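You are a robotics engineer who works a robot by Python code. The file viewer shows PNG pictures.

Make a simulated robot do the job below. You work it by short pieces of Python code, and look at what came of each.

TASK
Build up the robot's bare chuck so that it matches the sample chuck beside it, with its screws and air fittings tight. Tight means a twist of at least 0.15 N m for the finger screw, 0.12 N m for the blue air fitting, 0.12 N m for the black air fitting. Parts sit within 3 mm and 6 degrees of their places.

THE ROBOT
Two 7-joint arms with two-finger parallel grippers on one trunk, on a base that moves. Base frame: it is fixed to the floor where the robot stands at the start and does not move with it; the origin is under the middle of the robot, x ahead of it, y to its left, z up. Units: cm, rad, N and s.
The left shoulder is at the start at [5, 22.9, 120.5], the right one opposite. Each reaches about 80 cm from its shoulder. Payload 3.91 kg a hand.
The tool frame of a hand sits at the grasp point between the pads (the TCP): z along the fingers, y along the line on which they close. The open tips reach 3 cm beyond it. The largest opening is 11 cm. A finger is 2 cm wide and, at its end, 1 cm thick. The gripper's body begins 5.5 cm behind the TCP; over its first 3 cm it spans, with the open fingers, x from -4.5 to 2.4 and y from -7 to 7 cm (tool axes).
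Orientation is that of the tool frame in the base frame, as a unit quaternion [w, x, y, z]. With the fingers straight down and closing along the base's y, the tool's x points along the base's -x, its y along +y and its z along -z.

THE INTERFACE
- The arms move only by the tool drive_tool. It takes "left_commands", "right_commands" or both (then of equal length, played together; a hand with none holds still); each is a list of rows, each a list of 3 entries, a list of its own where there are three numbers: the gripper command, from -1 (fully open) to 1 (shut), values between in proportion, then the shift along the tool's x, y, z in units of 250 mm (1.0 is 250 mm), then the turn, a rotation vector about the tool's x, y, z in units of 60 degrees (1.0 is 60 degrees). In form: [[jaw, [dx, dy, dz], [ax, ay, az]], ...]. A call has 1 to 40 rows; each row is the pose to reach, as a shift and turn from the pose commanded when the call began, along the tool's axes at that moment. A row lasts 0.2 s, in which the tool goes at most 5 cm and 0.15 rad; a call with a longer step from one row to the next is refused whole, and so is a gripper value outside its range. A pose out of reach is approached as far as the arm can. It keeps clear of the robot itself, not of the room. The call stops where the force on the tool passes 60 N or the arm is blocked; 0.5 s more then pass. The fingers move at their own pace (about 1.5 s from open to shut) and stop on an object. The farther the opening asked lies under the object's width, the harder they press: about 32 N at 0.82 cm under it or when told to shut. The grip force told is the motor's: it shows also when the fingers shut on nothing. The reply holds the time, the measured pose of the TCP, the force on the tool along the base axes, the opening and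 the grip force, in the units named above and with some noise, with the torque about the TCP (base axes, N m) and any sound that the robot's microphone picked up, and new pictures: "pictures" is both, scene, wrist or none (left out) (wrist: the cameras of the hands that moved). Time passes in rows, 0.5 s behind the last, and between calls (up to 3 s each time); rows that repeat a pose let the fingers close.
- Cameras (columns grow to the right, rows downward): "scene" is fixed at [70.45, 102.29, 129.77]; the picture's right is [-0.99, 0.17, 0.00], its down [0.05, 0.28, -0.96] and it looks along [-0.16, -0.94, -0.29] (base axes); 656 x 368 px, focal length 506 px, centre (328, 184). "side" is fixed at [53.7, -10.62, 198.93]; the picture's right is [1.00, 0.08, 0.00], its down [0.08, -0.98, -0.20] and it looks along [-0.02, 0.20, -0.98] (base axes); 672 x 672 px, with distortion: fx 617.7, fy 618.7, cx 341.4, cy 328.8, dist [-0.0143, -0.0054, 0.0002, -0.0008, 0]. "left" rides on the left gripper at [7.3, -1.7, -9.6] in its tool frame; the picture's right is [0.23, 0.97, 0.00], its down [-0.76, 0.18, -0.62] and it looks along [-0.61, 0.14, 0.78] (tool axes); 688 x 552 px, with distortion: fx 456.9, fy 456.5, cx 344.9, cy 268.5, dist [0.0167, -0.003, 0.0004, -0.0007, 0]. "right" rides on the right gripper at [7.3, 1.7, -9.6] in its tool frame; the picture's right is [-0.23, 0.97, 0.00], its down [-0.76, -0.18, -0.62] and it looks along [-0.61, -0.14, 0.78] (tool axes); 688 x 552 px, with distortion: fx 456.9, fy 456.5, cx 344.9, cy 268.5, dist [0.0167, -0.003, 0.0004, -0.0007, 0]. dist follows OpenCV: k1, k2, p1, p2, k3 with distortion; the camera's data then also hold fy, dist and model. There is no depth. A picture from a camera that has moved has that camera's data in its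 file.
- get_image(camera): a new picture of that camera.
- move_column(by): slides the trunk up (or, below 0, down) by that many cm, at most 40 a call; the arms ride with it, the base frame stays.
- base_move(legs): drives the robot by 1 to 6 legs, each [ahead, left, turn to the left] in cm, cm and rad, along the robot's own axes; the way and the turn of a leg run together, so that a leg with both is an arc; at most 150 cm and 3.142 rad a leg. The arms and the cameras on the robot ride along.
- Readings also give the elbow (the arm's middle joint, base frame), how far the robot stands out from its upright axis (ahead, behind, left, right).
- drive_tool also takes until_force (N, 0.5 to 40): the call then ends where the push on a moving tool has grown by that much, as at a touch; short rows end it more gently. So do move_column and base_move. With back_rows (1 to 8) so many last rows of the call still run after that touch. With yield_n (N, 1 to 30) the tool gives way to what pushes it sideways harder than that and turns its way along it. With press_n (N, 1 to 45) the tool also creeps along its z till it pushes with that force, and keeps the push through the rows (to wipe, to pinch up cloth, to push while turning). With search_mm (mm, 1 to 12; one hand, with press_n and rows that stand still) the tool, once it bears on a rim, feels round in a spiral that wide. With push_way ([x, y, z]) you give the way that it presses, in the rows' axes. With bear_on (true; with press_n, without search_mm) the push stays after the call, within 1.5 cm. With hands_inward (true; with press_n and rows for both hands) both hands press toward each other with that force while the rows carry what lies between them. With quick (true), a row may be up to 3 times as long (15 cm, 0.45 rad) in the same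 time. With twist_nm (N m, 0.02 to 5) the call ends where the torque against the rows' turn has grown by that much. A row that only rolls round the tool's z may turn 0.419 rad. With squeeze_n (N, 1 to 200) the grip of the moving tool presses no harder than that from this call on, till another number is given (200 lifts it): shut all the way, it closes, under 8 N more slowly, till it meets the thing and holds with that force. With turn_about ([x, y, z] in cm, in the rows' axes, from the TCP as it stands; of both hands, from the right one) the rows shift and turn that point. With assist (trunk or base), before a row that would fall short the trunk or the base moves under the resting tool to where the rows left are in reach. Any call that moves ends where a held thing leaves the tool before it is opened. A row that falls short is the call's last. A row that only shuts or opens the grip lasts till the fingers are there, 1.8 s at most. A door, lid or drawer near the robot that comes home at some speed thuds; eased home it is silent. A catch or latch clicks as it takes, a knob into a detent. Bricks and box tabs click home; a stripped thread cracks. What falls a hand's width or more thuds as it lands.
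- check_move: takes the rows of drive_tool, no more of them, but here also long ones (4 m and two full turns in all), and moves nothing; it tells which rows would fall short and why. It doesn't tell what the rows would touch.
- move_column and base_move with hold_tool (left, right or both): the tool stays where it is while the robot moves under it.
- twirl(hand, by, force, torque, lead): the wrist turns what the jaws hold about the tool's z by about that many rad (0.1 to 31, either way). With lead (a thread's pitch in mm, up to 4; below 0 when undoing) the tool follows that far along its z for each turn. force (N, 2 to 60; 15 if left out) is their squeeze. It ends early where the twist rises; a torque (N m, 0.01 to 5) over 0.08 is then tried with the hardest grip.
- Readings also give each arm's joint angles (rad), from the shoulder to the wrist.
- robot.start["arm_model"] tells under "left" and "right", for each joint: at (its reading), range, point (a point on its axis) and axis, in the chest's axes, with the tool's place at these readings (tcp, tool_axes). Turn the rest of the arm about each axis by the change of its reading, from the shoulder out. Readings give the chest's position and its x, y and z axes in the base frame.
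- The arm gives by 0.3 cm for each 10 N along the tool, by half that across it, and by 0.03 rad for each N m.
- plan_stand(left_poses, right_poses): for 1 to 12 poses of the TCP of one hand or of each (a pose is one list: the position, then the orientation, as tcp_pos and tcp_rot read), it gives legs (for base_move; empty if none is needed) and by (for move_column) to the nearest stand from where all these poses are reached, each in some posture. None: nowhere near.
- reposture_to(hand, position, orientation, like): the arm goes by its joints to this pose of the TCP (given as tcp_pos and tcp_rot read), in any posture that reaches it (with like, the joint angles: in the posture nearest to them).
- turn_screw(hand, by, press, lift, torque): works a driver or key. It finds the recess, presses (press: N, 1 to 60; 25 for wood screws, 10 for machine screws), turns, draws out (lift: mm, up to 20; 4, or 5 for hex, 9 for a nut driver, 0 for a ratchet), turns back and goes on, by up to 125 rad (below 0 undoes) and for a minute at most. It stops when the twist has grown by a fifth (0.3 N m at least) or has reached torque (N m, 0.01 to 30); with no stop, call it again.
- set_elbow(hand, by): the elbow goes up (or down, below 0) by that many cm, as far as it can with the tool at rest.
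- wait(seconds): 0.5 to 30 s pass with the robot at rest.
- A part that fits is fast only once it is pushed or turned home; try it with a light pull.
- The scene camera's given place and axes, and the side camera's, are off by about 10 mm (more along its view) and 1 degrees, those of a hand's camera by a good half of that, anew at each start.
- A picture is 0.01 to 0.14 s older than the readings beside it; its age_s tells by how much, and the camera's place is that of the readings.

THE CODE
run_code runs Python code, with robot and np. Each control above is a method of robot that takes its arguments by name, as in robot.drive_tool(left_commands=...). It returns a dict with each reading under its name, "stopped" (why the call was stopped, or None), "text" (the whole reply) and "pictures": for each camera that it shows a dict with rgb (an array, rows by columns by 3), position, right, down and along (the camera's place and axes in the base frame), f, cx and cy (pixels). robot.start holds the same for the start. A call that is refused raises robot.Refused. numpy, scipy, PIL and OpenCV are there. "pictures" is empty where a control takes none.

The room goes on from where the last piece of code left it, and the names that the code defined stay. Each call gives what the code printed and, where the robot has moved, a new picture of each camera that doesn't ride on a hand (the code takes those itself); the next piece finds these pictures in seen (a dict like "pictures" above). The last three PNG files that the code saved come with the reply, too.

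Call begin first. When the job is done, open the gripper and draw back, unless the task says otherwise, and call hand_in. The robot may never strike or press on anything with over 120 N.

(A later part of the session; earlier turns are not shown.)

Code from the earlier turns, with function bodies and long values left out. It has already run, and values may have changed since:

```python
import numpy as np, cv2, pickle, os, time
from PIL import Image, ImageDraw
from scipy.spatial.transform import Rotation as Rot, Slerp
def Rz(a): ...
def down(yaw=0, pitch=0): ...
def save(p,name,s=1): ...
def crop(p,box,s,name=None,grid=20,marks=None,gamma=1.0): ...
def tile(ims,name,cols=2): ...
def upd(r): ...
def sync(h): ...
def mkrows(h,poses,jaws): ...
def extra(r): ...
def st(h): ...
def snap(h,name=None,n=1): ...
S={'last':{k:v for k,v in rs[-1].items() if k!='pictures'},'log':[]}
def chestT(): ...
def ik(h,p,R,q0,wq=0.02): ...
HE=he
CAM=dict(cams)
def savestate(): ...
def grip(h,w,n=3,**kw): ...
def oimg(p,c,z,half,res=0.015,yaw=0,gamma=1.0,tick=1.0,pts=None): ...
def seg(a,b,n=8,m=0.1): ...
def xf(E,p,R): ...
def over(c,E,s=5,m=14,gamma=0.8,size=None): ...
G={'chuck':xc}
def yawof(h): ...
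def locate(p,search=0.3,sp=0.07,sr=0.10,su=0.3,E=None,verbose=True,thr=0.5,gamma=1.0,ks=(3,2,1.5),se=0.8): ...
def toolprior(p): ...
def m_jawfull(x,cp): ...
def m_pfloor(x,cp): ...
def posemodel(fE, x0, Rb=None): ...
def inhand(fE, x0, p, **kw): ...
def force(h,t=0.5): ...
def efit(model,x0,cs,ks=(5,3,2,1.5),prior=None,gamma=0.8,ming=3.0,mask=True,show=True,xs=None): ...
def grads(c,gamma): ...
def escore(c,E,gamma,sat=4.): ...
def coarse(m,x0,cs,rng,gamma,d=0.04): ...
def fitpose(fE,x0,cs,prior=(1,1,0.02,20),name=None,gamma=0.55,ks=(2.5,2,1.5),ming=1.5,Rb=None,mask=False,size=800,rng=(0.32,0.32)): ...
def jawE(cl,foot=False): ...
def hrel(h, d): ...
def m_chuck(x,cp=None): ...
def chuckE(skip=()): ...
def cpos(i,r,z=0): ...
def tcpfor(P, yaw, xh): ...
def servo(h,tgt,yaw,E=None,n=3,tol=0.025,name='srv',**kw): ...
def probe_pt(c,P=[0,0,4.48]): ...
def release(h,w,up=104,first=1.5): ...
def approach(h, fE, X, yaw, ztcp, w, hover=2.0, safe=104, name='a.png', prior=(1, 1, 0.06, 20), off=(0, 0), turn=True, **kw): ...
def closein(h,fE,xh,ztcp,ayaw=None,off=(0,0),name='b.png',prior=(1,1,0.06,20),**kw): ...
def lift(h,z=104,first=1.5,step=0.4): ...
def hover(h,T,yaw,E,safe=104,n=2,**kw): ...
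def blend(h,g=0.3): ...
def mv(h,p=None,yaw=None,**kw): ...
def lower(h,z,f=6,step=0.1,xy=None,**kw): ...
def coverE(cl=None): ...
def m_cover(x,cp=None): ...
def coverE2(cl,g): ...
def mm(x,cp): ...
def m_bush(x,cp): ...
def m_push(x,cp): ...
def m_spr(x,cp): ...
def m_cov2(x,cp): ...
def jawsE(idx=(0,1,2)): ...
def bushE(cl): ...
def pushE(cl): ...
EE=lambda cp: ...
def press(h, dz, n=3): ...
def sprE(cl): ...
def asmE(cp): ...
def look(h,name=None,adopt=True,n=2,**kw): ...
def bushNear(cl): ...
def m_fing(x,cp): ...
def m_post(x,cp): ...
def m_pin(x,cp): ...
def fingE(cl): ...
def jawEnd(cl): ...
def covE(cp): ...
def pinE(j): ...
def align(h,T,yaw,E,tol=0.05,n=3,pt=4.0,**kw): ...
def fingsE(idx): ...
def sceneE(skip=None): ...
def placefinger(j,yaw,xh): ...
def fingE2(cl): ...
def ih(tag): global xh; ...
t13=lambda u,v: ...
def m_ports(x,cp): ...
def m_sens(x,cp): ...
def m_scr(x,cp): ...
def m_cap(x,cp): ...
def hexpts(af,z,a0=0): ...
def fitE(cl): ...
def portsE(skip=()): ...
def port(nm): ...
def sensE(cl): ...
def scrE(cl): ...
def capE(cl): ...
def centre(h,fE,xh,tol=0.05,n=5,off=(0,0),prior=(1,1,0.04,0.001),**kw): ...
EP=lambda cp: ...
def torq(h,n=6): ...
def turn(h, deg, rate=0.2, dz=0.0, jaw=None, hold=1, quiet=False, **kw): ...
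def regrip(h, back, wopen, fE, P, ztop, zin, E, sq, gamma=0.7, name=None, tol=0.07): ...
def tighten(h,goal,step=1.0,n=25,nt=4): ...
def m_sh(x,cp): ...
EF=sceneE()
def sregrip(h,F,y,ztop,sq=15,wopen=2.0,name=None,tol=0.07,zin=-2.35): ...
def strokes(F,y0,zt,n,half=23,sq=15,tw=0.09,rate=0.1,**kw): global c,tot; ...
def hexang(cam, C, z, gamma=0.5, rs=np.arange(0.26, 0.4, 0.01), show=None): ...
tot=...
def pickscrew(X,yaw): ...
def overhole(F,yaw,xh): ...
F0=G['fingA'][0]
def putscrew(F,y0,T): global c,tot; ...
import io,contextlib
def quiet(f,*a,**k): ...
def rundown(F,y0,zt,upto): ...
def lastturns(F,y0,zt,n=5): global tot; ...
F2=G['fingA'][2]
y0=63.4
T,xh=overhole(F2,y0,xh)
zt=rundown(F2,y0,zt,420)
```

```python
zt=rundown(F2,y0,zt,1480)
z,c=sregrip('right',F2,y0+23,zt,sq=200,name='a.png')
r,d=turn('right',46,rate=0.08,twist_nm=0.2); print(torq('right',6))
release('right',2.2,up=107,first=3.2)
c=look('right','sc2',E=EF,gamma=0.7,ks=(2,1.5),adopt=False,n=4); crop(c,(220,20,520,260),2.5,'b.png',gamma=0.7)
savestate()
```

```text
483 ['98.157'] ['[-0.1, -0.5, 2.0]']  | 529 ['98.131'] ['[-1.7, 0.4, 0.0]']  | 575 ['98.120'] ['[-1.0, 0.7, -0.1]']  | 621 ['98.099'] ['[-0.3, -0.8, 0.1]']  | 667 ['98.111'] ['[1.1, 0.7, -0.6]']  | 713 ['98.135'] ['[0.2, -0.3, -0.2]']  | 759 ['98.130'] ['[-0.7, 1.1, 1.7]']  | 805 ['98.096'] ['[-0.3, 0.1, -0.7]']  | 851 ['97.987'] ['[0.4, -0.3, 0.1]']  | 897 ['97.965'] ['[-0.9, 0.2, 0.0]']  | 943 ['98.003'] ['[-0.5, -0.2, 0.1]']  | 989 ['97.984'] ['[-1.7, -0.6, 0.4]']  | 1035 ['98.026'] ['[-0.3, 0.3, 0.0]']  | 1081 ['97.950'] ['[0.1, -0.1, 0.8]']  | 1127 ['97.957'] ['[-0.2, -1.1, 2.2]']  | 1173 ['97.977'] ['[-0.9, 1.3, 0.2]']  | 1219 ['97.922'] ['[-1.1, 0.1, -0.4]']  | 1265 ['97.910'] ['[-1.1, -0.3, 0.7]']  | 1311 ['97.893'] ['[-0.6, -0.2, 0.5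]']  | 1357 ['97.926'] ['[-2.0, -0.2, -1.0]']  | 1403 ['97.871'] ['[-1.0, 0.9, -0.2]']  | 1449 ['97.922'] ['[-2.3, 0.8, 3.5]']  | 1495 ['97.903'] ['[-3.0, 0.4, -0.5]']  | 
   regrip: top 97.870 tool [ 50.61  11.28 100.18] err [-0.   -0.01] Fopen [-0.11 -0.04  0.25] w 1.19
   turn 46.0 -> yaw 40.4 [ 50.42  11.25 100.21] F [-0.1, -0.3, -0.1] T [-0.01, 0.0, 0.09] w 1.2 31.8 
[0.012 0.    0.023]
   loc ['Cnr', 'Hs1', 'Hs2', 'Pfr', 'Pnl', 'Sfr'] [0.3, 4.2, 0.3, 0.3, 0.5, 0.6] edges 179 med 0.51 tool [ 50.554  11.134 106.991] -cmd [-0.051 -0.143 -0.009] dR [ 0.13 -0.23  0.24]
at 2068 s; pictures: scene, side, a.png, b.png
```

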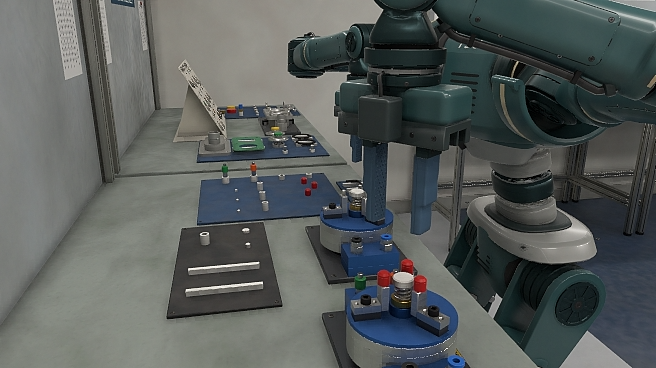

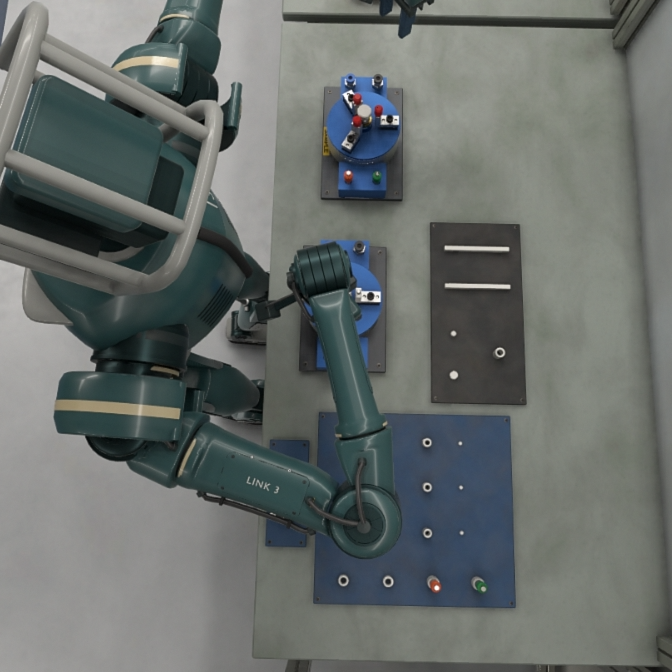

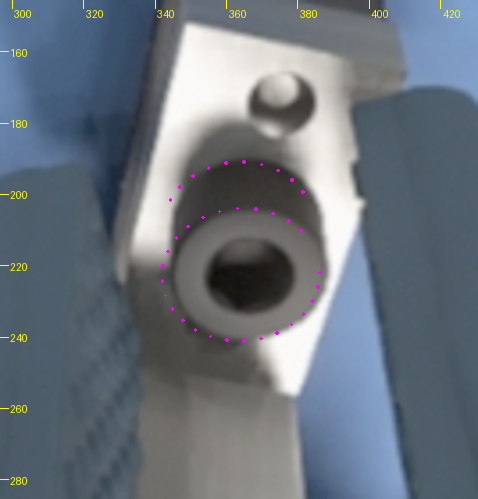

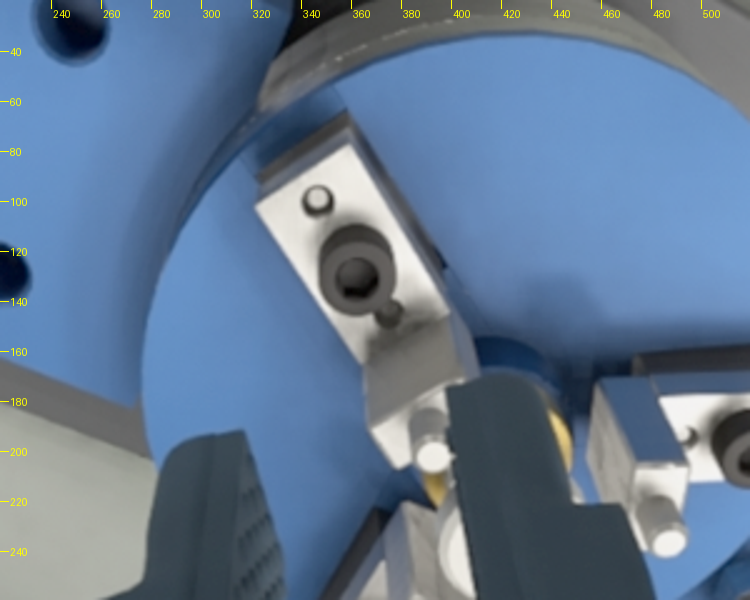

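```python
HV={0:[],1:[],2:[]}
grip('right',6,1)
ctr=np.array([52.62,15.43])
for yw in(60,0,-60,-120,-180):
    for j in(0,1,2):
        F=G['fingA'][j]
        # skip views in which the post would hide the head
        if abs((yw+180-(F[3]+180)+180)%360-180)<50: continue
        T=np.array([F[0],F[1],104.3])+Rz(yw)@np.array([0.3,0,0])
        mv('right',T,yw,step=2); force('right')
        q=look('right','hv%d_%d'%(j,yw),E=EF,gamma=0.7,ks=(2,1.5),adopt=False,n=5,verbose=False); HV[j].append(q)
ims=[]
for j in(0,1,2):
    F=G['fingA'][j]
    x=fitpose(scrE,[F[0],F[1],97.8,0],HV[j],prior=(0.3,0.3,0.3,0.001),gamma=0.6,rng=None); G['scr%d'%j]=x
    for q in HV[j][:4]:
        xx=fitpose(scrE,x,[q],prior=(0.3,0.3,0.001,0.001),gamma=0.6,rng=None); print(j,hexang(q,xx,x[2]-0.03)); ims.append(oimg(q,xx,x[2],0.75,res=0.005,gamma=0.45,tick=10))
    ims+= [Image.new('RGB',(10,10))]*(4-len(HV[j][:4]))
tile(ims,'a.png',4)
```

```text
fit [57.201, 15.664, 97.83, -0.0] n 151 med 0.29 in 0.79
   fit [57.203, 15.663, 97.83, -0.0] n 38 med 0.28 in 0.79
0 (np.float32(35.689583), np.float64(52.0), 0.34, 0, 0)
   fit [57.202, 15.666, 97.83, -0.0] n 38 med 0.22 in 0.92
0 (np.float32(21.83817), np.float64(52.0), 0.32, 0, 0.02)
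   fit [57.231, 15.662, 97.83, -0.0] n 38 med 0.16 in 0.84
0 (np.float32(27.98231), np.float64(56.0), 0.32, 0, 0.02)
   fit [57.186, 15.661, 97.83, -0.0] n 38 med 0.11 in 0.79
0 (np.float32(28.94631), np.float64(54.0), 0.32, 0.02, 0)
   fit [50.125, 19.329, 97.801, 0.0] n 190 med 0.39 in 0.68
   fit [50.122, 19.316, 97.801, 0.0] n 38 med 0.2 in 0.84
1 (np.float32(32.556435), np.float64(17.0), 0.34, 0, 0.02)
   fit [50.133, 19.333, 97.801, 0.0] n 38 med 0.15 in 0.84
1 (np.float32(30.107073), np.float64(38.0), 0.34, -0.02, 0)
   fit [50.127, 19.358, 97.801, -0.0] n 38 med 0.15 in 0.87
1 (np.float32(27.350182), np.float64(39.0), 0.32, 0, 0.02)
   fit [50.108, 19.287, 97.801, -0.0] n 38 med 0.07 in 0.87
1 (np.float32(29.429342), np.float64(37.0), 0.32, 0.02, 0.02)
   fit [50.531, 11.313, 97.811, 0.0] n 150 med 0.27 in 0.77
   fit [50.538, 11.32, 97.811, 0.0] n 38 med 0.22 in 0.74
2 (np.float32(35.40599), np.float64(24.0), 0.34, 0, 0)
   fit [50.531, 11.308, 97.811, 0.0] n 38 med 0.18 in 0.84
2 (np.float32(28.27294), np.float64(52.0), 0.32, -0.02, 0)
   fit [50.528, 11.326, 97.811, 0.0] n 37 med 0.22 in 0.84
2 (np.float32(21.641933), np.float64(50.0), 0.32, 0, 0.02)
   fit [50.529, 11.288, 97.811, 0.0] n 38 med 0.14 in 0.89
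2 (np.float32(26.11826), np.float64(47.0), 0.32, 0.02, -0.02)
at 2106 s; pictures: scene, side, a.png
```

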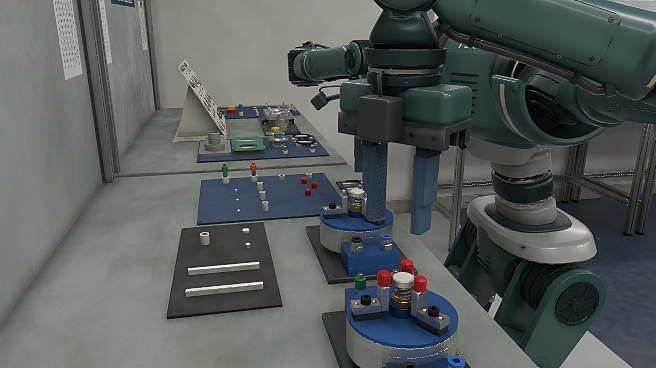

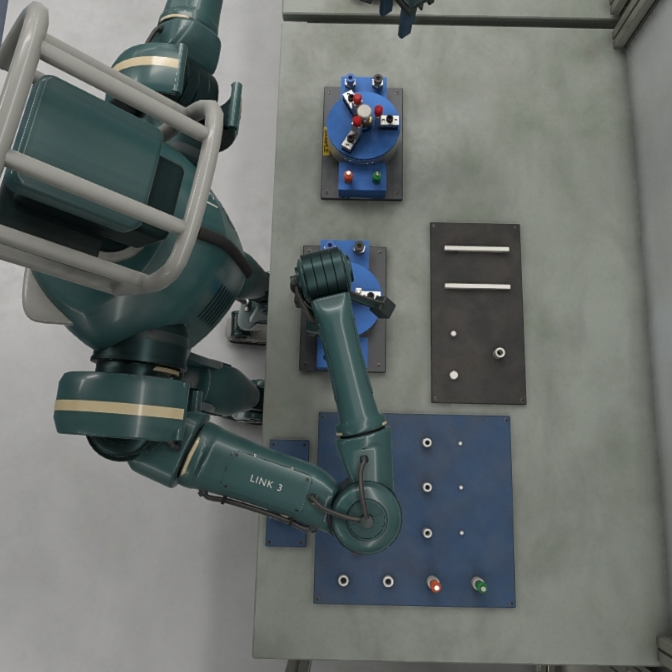

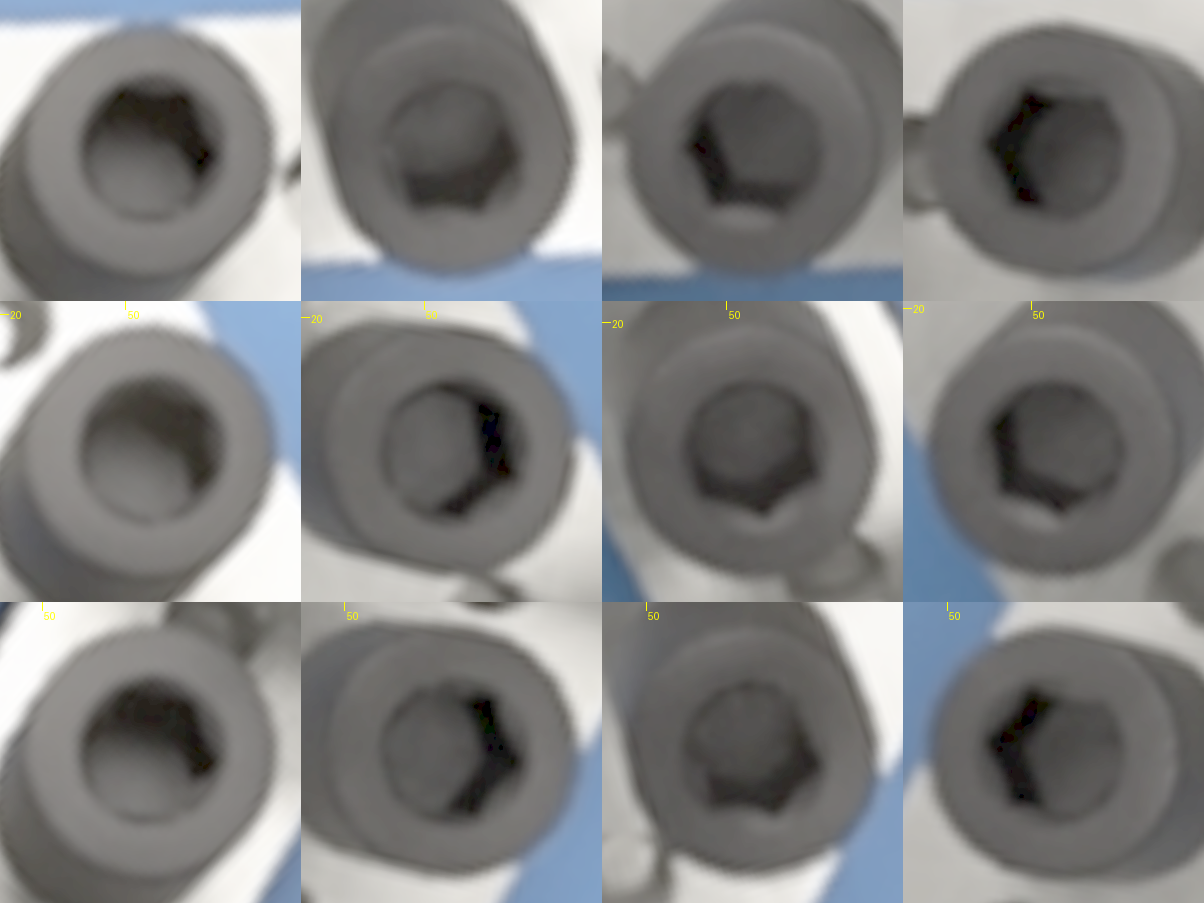

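```python
G['hex']={0:56.,1:39.,2:51.}
am=robot.start['arm_model']
for h in('left','right'):
    print(h,np.round(am[h]['range'],2).tolist()); print(np.round(am[h]['point'],1).tolist(),np.round(am[h]['tcp'],1))
st('left'); st('right'); print(chestT()); print({k:v for k,v in S['last'].items() if not k.startswith(('left_','right_')) and k!='text'})
def ikb(h,p,R,q0,db=(0,0,0)): return ik(h,np.array(p)-np.array(db),R,np.array(q0))
qR=np.array(S['last']['right_joint angles']); qL=np.array(S['last']['left_joint angles'])
def Kframe(o,az,pit):
    u=np.array([np.cos(np.radians(az)),np.sin(np.radians(az)),0]); p=np.radians(pit)
    Z=np.cos(p)*u+np.array([0,0,-np.sin(p)]); Y=-np.sin(p)*u+np.array([0,0,-np.cos(p)]); return np.array(o,float),np.c_[np.cross(Y,Z),Y,Z]
RK_R=np.array([[0,1,0],[0,0,1],[1,0,0.]])  # right tool axes in K: x=Z,y=X,z=Y
for db in((-12,0,0),(-12,-5,0)):
    print('db',db,'pick',*ikb('right',[43.85,-19.2,92],down(-87.5),[1.3,1,-1.5,2,-1.7,1.5,-0.8],db),*ikb('right',[43.85,-19.2,105],down(-87.5),[1.3,1,-1.5,2,-1.7,1.5,-0.8],db))
    for az,pit,o in((-45,0,(64,8,111)),(-45,30,(62,8,108)),(-45,45,(62,8,108)),(-30,30,(62,4,108))):
        o,K=Kframe(o,az,pit)
        a=ikb('right',o+K@[0,-2.3,3.35],K@RK_R,[1.3,0.5,-1.5,1.7,-1.7,1.5,2],db); b=ikb('left',o+K@[0.25,0,-1.1],K,qL,db)
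        print(az,pit,'R',a[0].round(2),round(a[1],2),'L',b[0].round(2),round(b[1],2))
    for yw in(0,60,120,180): print('  L at chuck',yw,*ikb('left',[52,15,108],down(yw),qL,db))
```

```text
left [[-1.15, 2.97], [-0.4, 2.57], [-2.57, 2.57], [0.03, 2.51], [-2.86, 2.86], [-2.01, 2.01], [-3.0, 3.0]]
[[5.0, 16.5, 0.0], [5.0, 22.9, 0.0], [12.6, 27.3, 3.0], [31.3, 35.7, 10.4], [37.4, 28.3, 12.4], [46.9, 10.5, 15.4], [46.9, 10.5, 9.9]] [46.9 10.5 -3.6]
right [[-1.15, 2.97], [-0.4, 2.57], [-2.57, 2.57], [0.03, 2.51], [-2.86, 2.86], [-2.01, 2.01], [-3.0, 3.0]]
[[5.0, -16.5, 0.0], [5.0, -22.9, 0.0], [7.2, -29.2, 6.5], [14.2, -43.1, 21.7], [22.5, -37.9, 21.4], [37.9, -25.0, 17.9], [37.9, -25.0, 12.4]] [ 37.9 -25.   -1.1]
left cmd [ 58.    57.98 114.  ] meas [ 57.93  57.97 113.96] dR [-0.07  0.06 -0.16] F [0.3, -0.13, -0.25] T [-0.01, 0.03, 0.0] w 3.95 g 0.0 q [2.21, 1.51, -1.85, 1.91, -1.41, 1.89, -2.03] cz 121.35
right cmd [ 50.32  11.28 104.32] meas [ 50.37  11.32 104.38] dR [-0.08  0.05 -0.19] F [0.07, -0.22, 0.16] T [0.0, 0.0, 0.02] w 5.98 g 0.1 q [1.5, 0.35, -1.44, 2.23, -1.55, 1.7, 1.88] cz 121.35
(array([ 22.88,  14.04, 121.35]), array([[1., 0., 0.],
       [0., 1., 0.],
       [0., 0., 1.]]))
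{'stopped': None, 'clock': 2106.1, 'trunk travel left (down, up)': [-43.6, 6.7], 'robot x, y, heading': [22.6, 13.92, 0.005], 'stands out': [40.6, 29.5, 59.6, 37.6], 'chest position': [22.88, 14.04, 121.35], 'chest axes': [[1.0, 0.0, 0.0], [0.0, 1.0, 0.0], [0.0, 0.0, 1.0]], "left joints allow a turn about the tool's z of": [0.873, -4.887], "right joints allow a turn about the tool's z of": [1.047, -4.887], 'right hand out of reach, approached as far as the arm can': 'row 9 (row 9: joint 1, 2 at its end (1 is at the shoulder); short by 0.7 cm and 0.0 rad)', 'stopped in row 19 (right hand)': "the force on the tool changed by as much as was asked; the commanded pose now lies on the row's line, as far along as the tool got", 'stopped in row 18 (right hand)': "the force on the tool changed by as much as was asked; the commanded pose now lies on the row's line, as far along as the tool got", 'stopped in row 24 (left hand)': "the force on the tool changed by as much as was asked; the commanded pose now lies on the row's line, as far along as the tool got", 'stopped in row 10 (right hand)': "the force on the tool changed by as much as was asked; the commanded pose now lies on the row's line, as far along as the tool got", 'stopped in row 11 (right hand)': "the force on the tool changed by as much as was asked; the commanded pose now lies on the row's line, as far along as the tool got", 'stopped in row 25 (right hand)': "the force on the tool changed by as much as was asked; the commanded pose now lies on the row's line, as far along as the tool got", 'stopped in row 17 (right hand)': "the force on the tool changed by as much as was asked; the commanded pose now lies on the row's line, as far along as the tool got", 'stopped in row 12 (right hand)': "the force on the tool changed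 by as much as was asked; the commanded pose now lies on the row's line, as far along as the tool got", 'stopped in row 20 (right hand)': 'the torque grew by the amount asked; the commanded pose is now the measured one', 'stopped in row 27 (right hand)': 'the torque grew by the amount asked; the commanded pose is now the measured one', 'stopped in row 3 (right hand)': 'the torque grew by the amount asked; the commanded pose is now the measured one', 'stopped in row 2 (right hand)': 'the torque grew by the amount asked; the commanded pose is now the measured one', 'stopped in row 23 (right hand)': "the force on the tool changed by as much as was asked; the commanded pose now lies on the row's line, as far along as the tool got", 'stopped in row 13 (right hand)': 'the torque grew by the amount asked; the commanded pose is now the measured one', 'stopped in row 15 (right hand)': "the force on the tool changed by as much as was asked; the commanded pose now lies on the row's line, as far along as the tool got", 'stopped in row 28 (right hand)': "the force on the tool changed by as much as was asked; the commanded pose now lies on the row's line, as far along as the tool got"}
db (-12, 0, 0) pick [ 1.21   1.4   -1.564  2.188 -1.828  1.325 -0.794] 1.527166254237599e-05 [ 1.457  1.445 -1.35   2.25  -1.515  1.663 -0.808] 1.1519538046753658e-05
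-45 0 R [ 1.68  0.27 -1.38  1.13 -1.57  1.82  1.65] 0.0 L [ 1.58  0.49 -1.93  1.92 -0.51 -0.73 -2.63] 0.0
-45 30 R [ 1.48  0.3  -1.22  0.93 -1.31  1.85  1.5 ] 0.0 L [ 1.27  0.47 -1.35  1.94 -2.49  0.93 -0.74] 0.0
-45 45 R [ 1.41  0.24 -1.13  0.71 -1.2   1.94  1.4 ] 0.0 L [ 1.54  0.4  -1.5   1.82 -2.1   1.01 -0.8 ] 0.0
-30 30 R [ 1.52  0.25 -1.27  0.75 -1.34  1.99  1.14] 0.0 L [ 1.34  0.24 -1.45  1.87 -2.71  1.22 -0.37] 0.0
  L at chuck 0 [ 1.838  0.299 -1.699  1.729 -1.326  1.486 -1.739] 2.1767471614495212e-05
  L at chuck 60 [ 1.897  0.29  -1.766  1.729 -1.276  1.429 -0.707] 4.02076522955741e-05
  L at chuck 120 [ 1.989  0.268 -1.873  1.729 -1.192  1.34   0.308] 6.754774481030651e-05
  L at chuck 180 [ 2.207  0.17  -2.129  1.73  -0.951  1.127  1.233] 9.914286785501824e-05
db (-12, -5, 0) pick [ 1.203  1.266 -1.556  2.236 -1.869  1.377 -0.616] 1.5471651655453172e-05 [ 1.47   1.3   -1.357  2.3   -1.513  1.675 -0.615] 1.1126191641231682e-05
-45 0 R [ 1.69  0.13 -1.38  1.02 -1.58  1.8   1.68] 0.0 L [ 1.58  0.65 -1.93  1.99 -0.6  -0.65 -2.58] 0.0
-45 30 R [ 1.49  0.18 -1.22  0.86 -1.32  1.82  1.54] 0.0 L [ 1.27  0.63 -1.35  2.02 -2.42  0.86 -0.8 ] 0.0
-45 45 R [ 1.43  0.12 -1.13  0.63 -1.22  1.9   1.42] 0.0 L [ 1.55  0.56 -1.52  1.91 -2.05  0.97 -0.87] 0.0
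-30 30 R [ 1.53  0.12 -1.25  0.66 -1.36  1.97  1.17] 0.0 L [ 1.32  0.4  -1.42  1.99 -2.69  1.19 -0.41] 0.0
  L at chuck 0 [ 1.851  0.455 -1.716  1.834 -1.333  1.488 -1.791] 1.8261098953391325e-05
  L at chuck 60 [ 1.908  0.446 -1.783  1.834 -1.292  1.436 -0.758] 3.92628400265193e-05
  L at chuck 120 [ 1.991  0.426 -1.88   1.834 -1.228  1.359  0.264] 6.751124399193774e-05
  L at chuck 180 [ 2.152  0.362 -2.072  1.834 -1.085  1.206  1.242] 9.95139480443038e-05
at 2106 s; pictures: none, as the robot has not moved
```

```python
def jpts(h,q,db=(0,0,0)):
    m=robot.start['arm_model'][h]; R=np.eye(3); t=np.zeros(3); P=[]
    for i in range(7):
        a=np.array(m['axis'][i]); a=a/np.linalg.norm(a); c_=np.array(m['point'][i]); P.append(R@c_+t)
        Ri=Rot.from_rotvec(a*(q[i]-m['at'][i])).as_matrix(); t=t+R@(c_-Ri@c_); R=R@Ri
    return np.array(P)+chestT()[0]+np.array(db)
db=(-12,-3,0)
for o in((58,0,108),(56,2,110)):
  for az,pit in((-45,30),(-45,45),(-60,40),(-75,45),(-90,45)):
    o,K=Kframe(o,az,pit)
    a=ikb('right',o+K@[0,-2.3,3.35],K@RK_R,[1.3,0.5,-1.5,1.7,-1.7,1.5,2],db); b=ikb('left',o+K@[0.25,0,-1.1],K,[1.8,0.3,-1.7,1.73,-1.33,1.4,-1],db)
    print(o,az,pit,'R',a[0].round(2),round(a[1],2),jpts('right',a[0],db)[3].round(0),'L',b[0].round(2),round(b[1],2),jpts('left',b[0],db)[3].round(0))
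```

```text
[ 58.   0. 108.] -45 30 R [ 1.43  0.54 -1.21  1.25 -1.24  1.83  1.59] 0.0 [ 43. -26. 118.] L [ 1.39  0.33 -1.5   1.98 -2.6   1.01 -0.49] 0.0 [ 45.  42. 116.]
[ 58.   0. 108.] -45 45 R [ 1.34  0.49 -1.13  1.08 -1.11  1.9   1.51] 0.0 [ 43. -25. 116.] L [ 1.63  0.26 -1.61  1.85 -2.15  1.03 -0.57] 0.0 [ 46.  40. 123.]
[ 58.   0. 108.] -60 40 R [ 1.33  0.66 -1.14  1.34 -1.13  1.69  1.78] 0.0 [ 41. -29. 116.] L [ 1.57  0.36 -1.58  1.85 -2.05  0.8  -0.93] 0.0 [ 46.  43. 121.]
[ 58.   0. 108.] -75 45 R [ 1.25  0.8  -1.11  1.52 -1.09  1.46  1.99] 0.0 [ 38. -33. 115.] L [ 1.59  0.35 -1.57  1.7  -1.6   0.79 -1.51] 0.0 [ 46.  43. 122.]
[ 58.   0. 108.] -90 45 R [ 1.23  0.94 -1.14  1.74 -1.15  1.23  2.26] 0.0 [ 35. -36. 116.] L [ 1.49  0.31 -1.43  1.55 -1.36  0.95 -1.99] 0.0 [ 46.  42. 119.]
[ 56.   2. 110.] -45 30 R [ 1.45  0.54 -1.2   1.35 -1.2   1.82  1.7 ] 0.0 [ 43. -26. 119.] L [ 1.43  0.4  -1.48  2.09 -2.56  1.06 -0.47] 0.0 [ 45.  44. 117.]
[ 56.   2. 110.] -45 45 R [ 1.35  0.52 -1.12  1.21 -1.07  1.86  1.62] 0.0 [ 43. -26. 116.] L [ 1.67  0.33 -1.57  1.96 -2.12  1.08 -0.55] 0.0 [ 46.  42. 124.]
[ 56.   2. 110.] -60 40 R [ 1.35  0.67 -1.13  1.45 -1.1   1.66  1.89] 0.0 [ 41. -30. 117.] L [ 1.6   0.43 -1.55  1.96 -2.03  0.84 -0.9 ] 0.0 [ 45.  45. 122.]
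[ 56.   2. 110.] -75 45 R [ 1.27  0.81 -1.11  1.63 -1.08  1.43  2.09] 0.0 [ 38. -33. 116.] L [ 1.63  0.42 -1.54  1.82 -1.59  0.82 -1.45] 0.0 [ 45.  45. 123.]
[ 56.   2. 110.] -90 45 R [ 1.27  0.94 -1.14  1.83 -1.17  1.21  2.37] 0.0 [ 35. -36. 116.] L [ 1.52  0.4  -1.42  1.68 -1.35  0.96 -1.93] 0.0 [ 45.  44. 120.]
at 2106 s; pictures: none, as the robot has not moved
```

```python
mv('right',[*S['right']['p'][:2],110],step=2,hold=0)
mv('right',[60,-10,110],-87.5,w=4,step=3)
r=upd(robot.base_move(legs=[[-12,-3,0]])); print(extra(r)); print(r['robot x, y, heading'])
force('right'); sync('left'); sync('right'); st('left'); st('right')
mv('right',[43.85,-19.2,102],-87.5,step=2.5); force('right')
c=look('right','K4',n=4); save(c,'a.png'); st('right')
```

```text
[10.91, 10.92, -0.001]
left cmd [ 45.69  54.92 113.99] meas [ 45.69  54.92 113.99] dR [0. 0. 0.] F [0.34, -0.14, 0.09] T [-0.01, 0.0, 0.02] w 3.95 g 0.1 q [2.19, 1.51, -1.85, 1.91, -1.42, 1.88, -2.03] cz 121.83
right cmd [ 48.01 -13.01 110.15] meas [ 48.01 -13.01 110.15] dR [0. 0. 0.] F [-0.33, 0.21, 0.11] T [-0.02, 0.02, -0.02] w 3.96 g 0.1 q [1.52, 1.05, -1.25, 2.13, -1.44, 1.81, -0.52] cz 121.83
   loc ['Knr'] [0.1]  tool [ 44.014 -19.202 102.027] -cmd [0.143 0.01  0.033] dR [-0.02 -0.11  0.08]
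right cmd [ 44.02 -19.2  102.03] meas [ 43.96 -19.22 102.08] dR [ 0.01 -0.07  0.01] F [-0.38, -0.06, 0.38] T [0.02, 0.0, 0.02] w 3.96 g 0.2 q [1.31, 1.36, -1.32, 2.28, -1.62, 1.6, -0.7] cz 121.83
at 2117 s; pictures: scene, side, a.png
```

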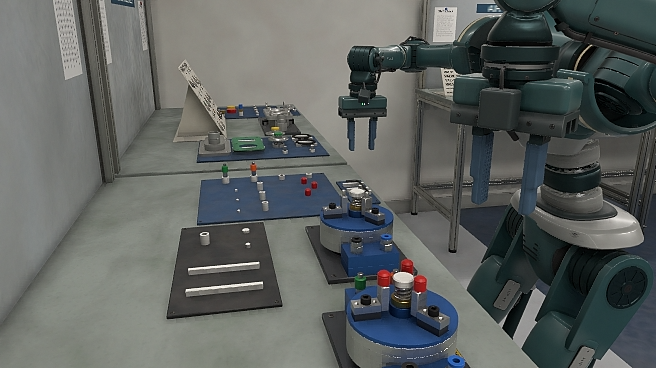

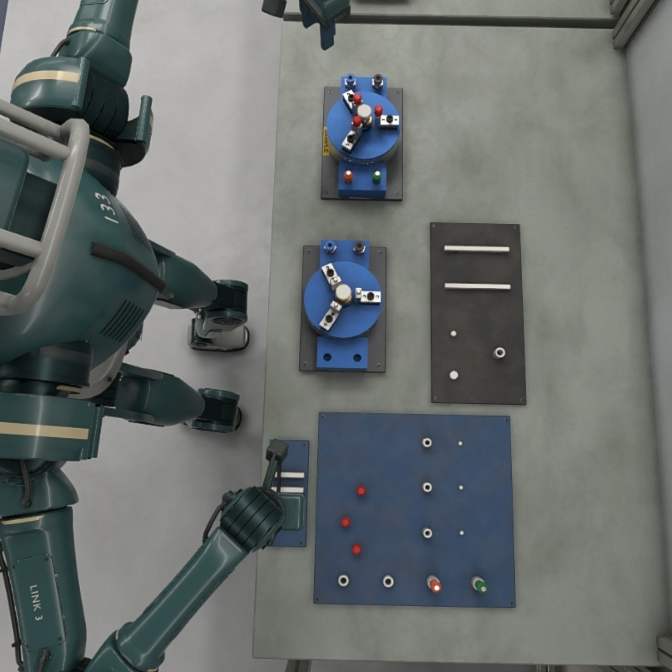

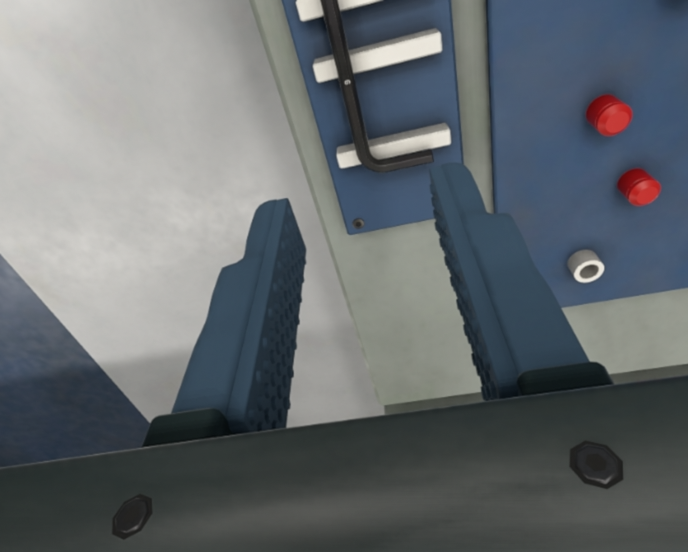

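```python
mv('right',[43.85,-19.2,94.5],-87.5,step=1.5); force('right')
c=look('right','K5',n=5,adopt=False); crop(c,(280,0,500,300),3.4,'a.png',gamma=0.45)
mv('right',[43.85,-15.2,95.5],-87.5,step=1.5); force('right')
c=look('right','K6',n=5,adopt=False); crop(c,(290,60,480,340),3.6,'b.png',gamma=0.45)
```

```text
loc ['Knr'] [0.0]  tool [ 43.784 -19.212  94.532] -cmd [-0.012 -0.015  0.008] dR [-0.   -0.07  0.08]
   loc ['Knr'] [0.0]  tool [ 43.745 -15.193  95.462] -cmd [-0.069 -0.014 -0.02 ] dR [ 0.04 -0.08  0.09]
at 2122 s; pictures: scene, side, a.png, b.png
```

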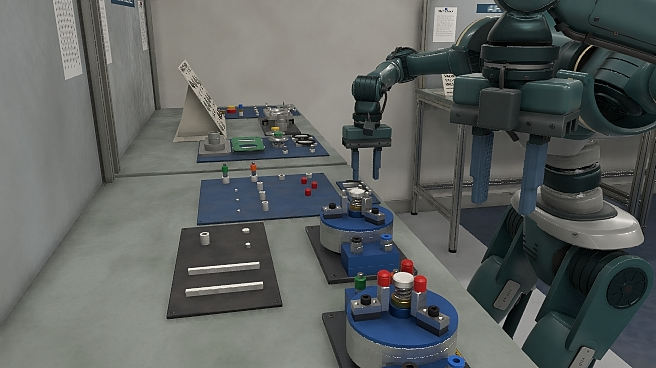

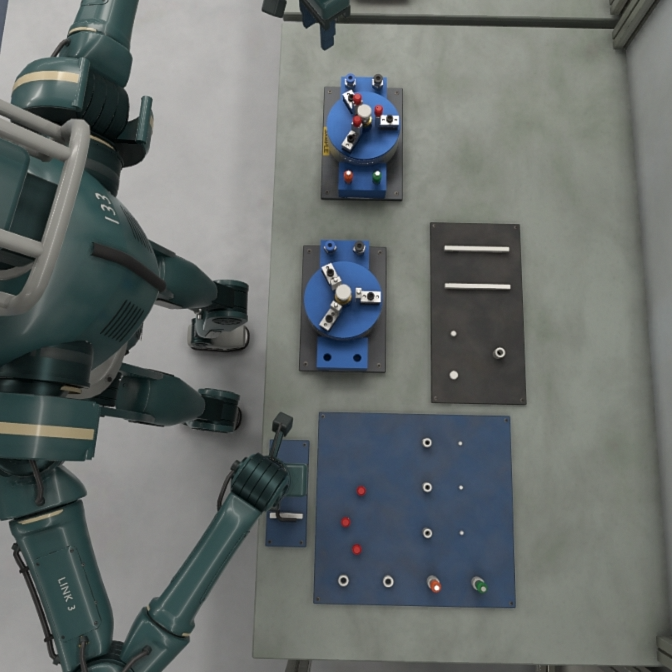

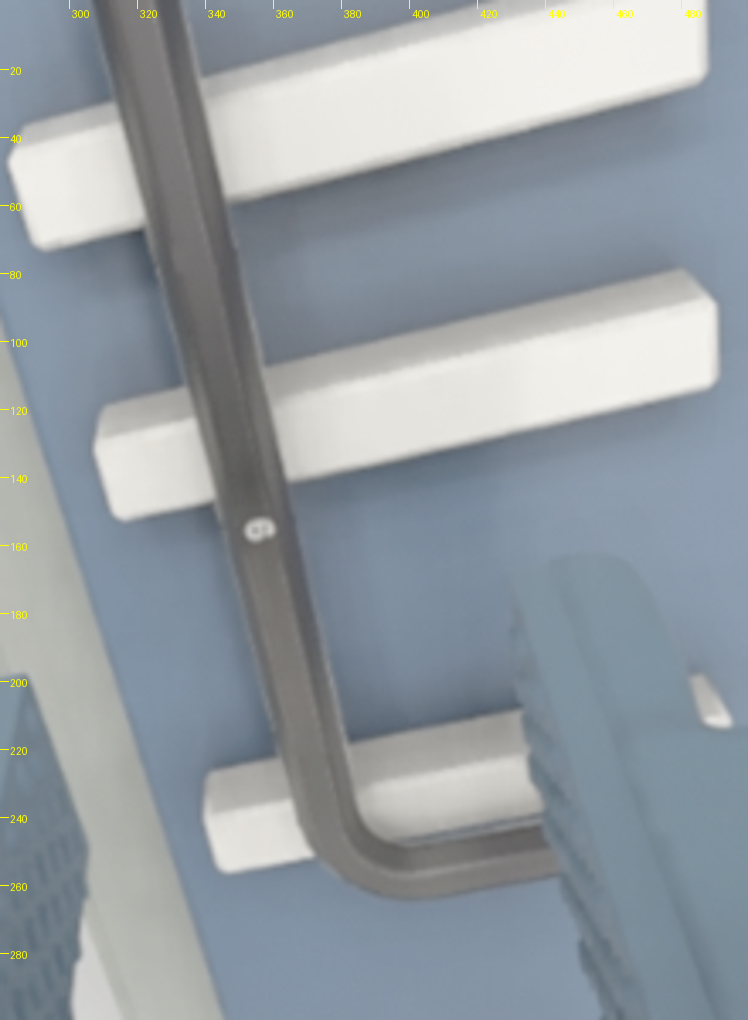

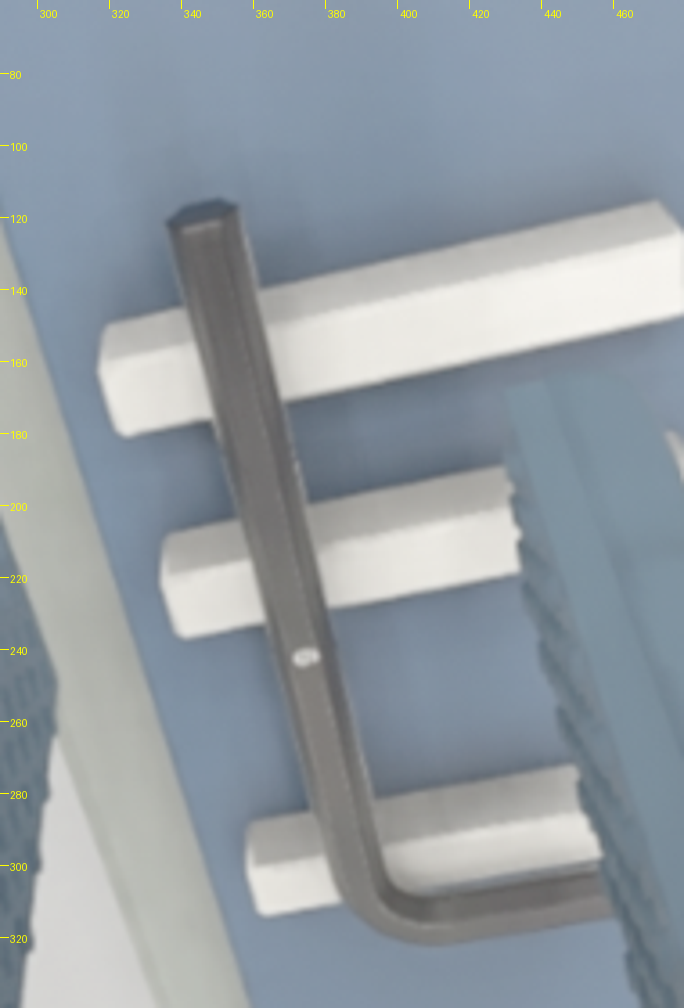

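```python
src='''
KL,KS,KR=9.25,3.25,0.343
def prism(p0,p1,e1,e2,cl,n,tip=True,r=None):
    r=r or KR; p0=np.array(p0,float); p1=np.array(p1,float); ax=(p1-p0)/np.linalg.norm(p1-p0)
    V=[r*(np.cos(a)*np.array(e1)+np.sin(a)*np.array(e2)) for a in np.radians(60*np.arange(6))]
    vis=[np.dot(cl-(p1+(V[i]+V[(i+1)%6])/2),V[i]+V[(i+1)%6])>0 for i in range(6)]; ev=np.dot(cl-p1,ax)>0
    E=[seg(p0+V[i],p1+V[i],n,0.04) for i in range(6) if vis[i]!=vis[i-1]]
    if tip: E+=[seg(p1+V[i],p1+V[(i+1)%6],3,0.2) for i in range(6) if vis[i]!=ev]
    return np.vstack(E)
def keyE(cl,L=None,Ls=None,z0=1.0):
    L=L or KL; Ls=Ls or KS
    return np.vstack([prism((0,0,z0),(0,0,L),(1,0,0),(0,1,0),cl,30),prism((1.0,0,0),(Ls,0,0),(0,0,1),(0,1,0),cl,12)])
def occl(c,E):
    # drop points hidden by the camera's own fingers
    if c.get('cam') not in HE: return np.zeros(len(E),bool)
    tp,tR=c['tool']; w=c['w']; P=(E[:,:3]-tp)@tR; C=(c['position']-tp)@tR; t=np.linspace(0.004,1,250)[None,:,None]
    Q=P[:,None,:]+(C-P[:,None,:])*t; ay=np.abs(Q[...,1])-w/2; z=Q[...,2]
    return ((np.abs(Q[...,0])<1.12)&(ay>-0.03)&(ay<np.where(z>1,1.25,2.1))&(z<3.05)).any(1)|((z<-5.3)&(Q[...,0]<2.5)).any(1)
def keyfit(cs,o,K,prior=(0.5,0.5,0.5,5,5,5),free=False,ks=(4,3,2,1.5),gamma=0.5,name=None,keep=None,piv=(0,0,3.),size=600):
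    # prior: shift along K's axes (cm), turn about K's axes (deg), about the point piv
    o=np.array(o,float); piv=np.array(piv,float); M={}
    def pose(x):
        Kn=K@Rot.from_rotvec(np.radians(x[3:6])).as_matrix(); return o+K@(piv+x[:3])-Kn@piv,Kn
    def m(x,cp):
        k=tuple(np.round(cp,3)); cl=K.T@(cp-o)
        if k not in M:
            c=[q for q in cs if np.allclose(q['position'],cp)][0]; E0=keyE(cl); ok=~occl(c,xf(E0,o,K))
            if keep is not None: ok&=keep(E0,c)
            M[k]=(E0,ok)
        E0,ok=M[k]
        if free: E0=keyE(cl,x[6],x[7])
        return xf(E0[ok],*pose(x))
    x0=np.r_[np.zeros(6),[KL,KS] if free else []]; pr=np.r_[prior,[0.5,0.5] if free else []]
    x=efit(m,x0,cs,ks=ks,prior=pr,gamma=gamma,ming=1.5,mask=False)
    if name: tile([over(c,m(x,c['position']),size=size,m=20,gamma=gamma) for c in cs],name,min(3,len(cs)))
    return pose(x)
'''
open('lib7.py','a').write(src); exec(src)
o,K=Kframe((44.0,-22.55,89.72),92.5,0)
cs=[CAM[n] for n in('K2','K3','K4','K5','K6')]
o,K=keyfit(cs,o,K,free=True,ks=(6,4,3,2,1.5),name='a.png',size=480)
print(o,K); G['key0']=(o.copy(),K.copy())
```

```text
fit [-0.038, -0.14, 0.069, 0.072, -0.171, 1.231, 9.163, 3.287] n 410 med 0.51 in 0.6
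[ 43.968 -22.482  89.856] [[ 0.999 -0.022 -0.047]
 [ 0.047  0.     0.999]
 [-0.021 -1.     0.001]]
at 2122 s; pictures: a.png
```

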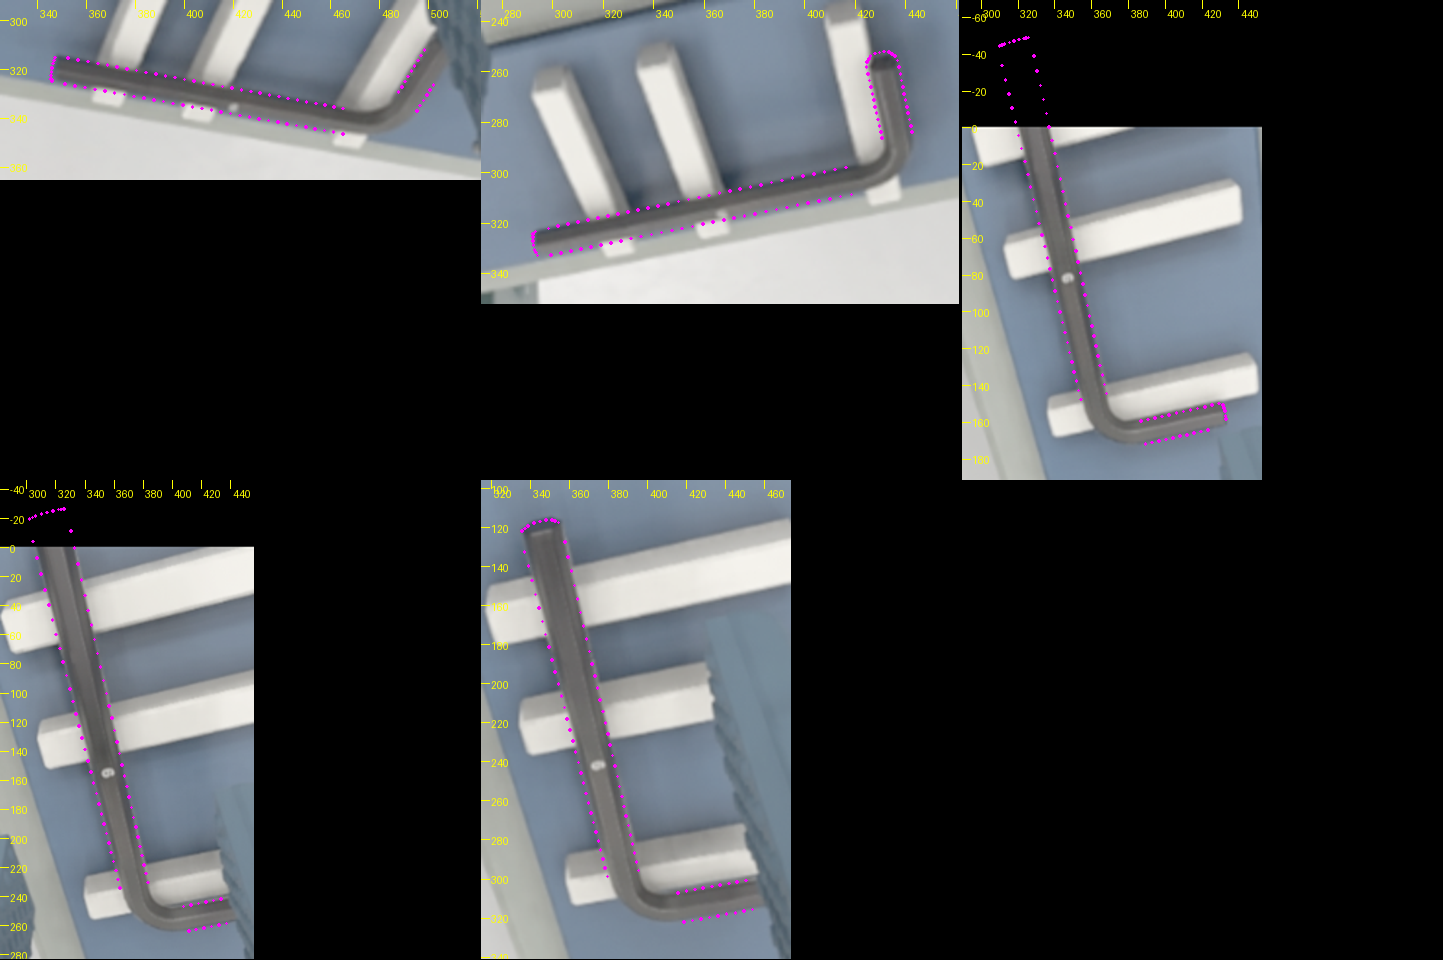

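```python
KL,KS,KR=9.17,3.28,0.33
o,K=G['key0']; yk=np.degrees(np.arctan2(K[1,2],K[0,2]))-180; print(yk)
T=o+K@[0,0,3.2]; T[2]=94
mv('right',T,yk,w=2.0,step=1.5); force('right')
c=look('right','K7',n=3); o1,K1_=keyfit([c],o,K,prior=(0.3,0.02,0.3,0.3,1,0.5))
T=o1+K1_@[0,0,3.2]; T[2]=92.1; print(T)
mv('right',[T[0],T[1],93.7],yk,step=0.3,chk=False,hold=0)
r=mv('right',T,yk,step=0.3,until_force=4,chk=False); force('right'); st('right')
c=look('right','K8',n=3,adopt=False); o1,K1_=keyfit([c],o1,K1_,prior=(0.3,0.02,0.3,0.3,1,0.5),name='a.png')
tp,tR=c['tool']; print('key in tool',tR.T@(o1+K1_@[0,0,3.2]-tp),tR.T@K1_)
```

```text
-87.32999748328817
   loc ['Knr'] [0.1]  tool [ 43.743 -19.321  93.908] -cmd [-0.071 -0.031 -0.044] dR [-0.01 -0.1   0.03]
   fit [-0.002, 0.003, -0.0, -0.027, 0.056, -0.024] n 57 med 0.47 in 0.65
[ 43.817 -19.286  92.1  ]
right cmd [ 43.82 -19.29  92.1 ] meas [ 43.88 -19.27  92.09] dR [0.08 0.25 0.01] F [-0.43, -0.06, 0.02] T [0.04, -0.03, 0.01] w 1.97 g 0.1 q [1.14, 1.32, -1.49, 2.21, -1.86, 1.37, -0.7] cz 121.68
   loc ['Knr'] [0.0]  tool [ 43.831 -19.281  92.116] -cmd [0.014 0.005 0.016] dR [ 0.02  0.16 -0.  ]
   fit [0.002, 0.003, -0.0, -0.035, -0.004, -0.032] n 59 med 0.49 in 0.69
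key in tool [-0.006 -0.006  2.262] [[-0.001 -0.     1.   ]
 [ 1.    -0.018  0.001]
 [ 0.018  1.     0.   ]]
at 2127 s; pictures: scene, side, a.png
```

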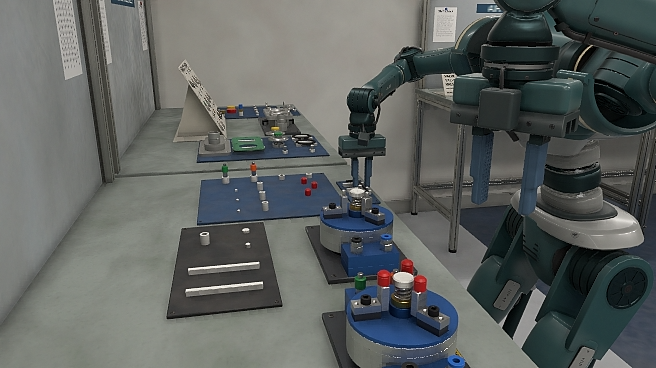

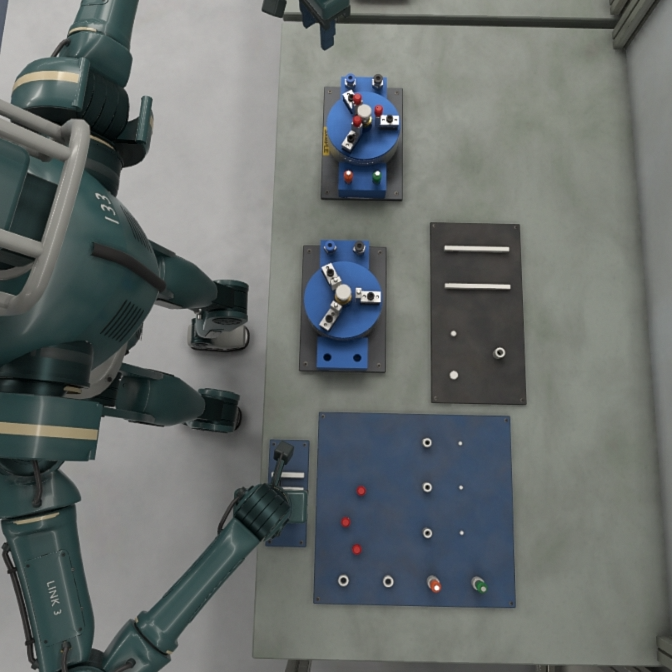

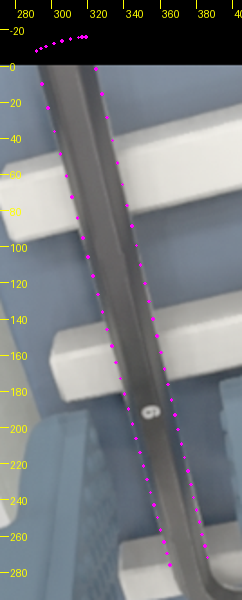

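```python
G['keypick']=(S['right']['p'].copy(),S['right']['R'].copy())
grip('right',0,3,squeeze_n=25); force('right'); st('right')
p0=snap('right','kh0',3)
r=mv('right',S['right']['p']+[0,0,3],step=0.3,until_force=8,chk=False); force('right'); st('right')
p1=snap('right','kh1',3); s=snap('scene',n=3); s2=snap('side',n=3)
tile([crop(q,(260,0,500,340),2.5,gamma=0.5) for q in(p0,p1)],'a.png')
tile([crop(s,(320,140,400,210),7,gamma=0.7),crop(s2,(250,450,330,530),7,gamma=0.7)],'b.png')
```

```text
right cmd [ 43.82 -19.29  92.1 ] meas [ 43.89 -19.24  92.09] dR [ 0.07  0.41 -0.08] F [0.21, 0.24, -0.32] T [0.04, -0.01, -0.01] w 0.63 g 23.7 q [1.14, 1.32, -1.49, 2.21, -1.86, 1.37, -0.7] cz 121.68
right cmd [ 43.82 -19.29  95.1 ] meas [ 43.78 -19.37  95.16] dR [-0.01  0.32 -0.08] F [0.53, -0.03, -0.43] T [-0.01, 0.02, -0.01] w 0.63 g 23.4 q [1.19, 1.34, -1.44, 2.24, -1.78, 1.44, -0.7] cz 121.68
at 2133 s; pictures: scene, side, a.png, b.png
```

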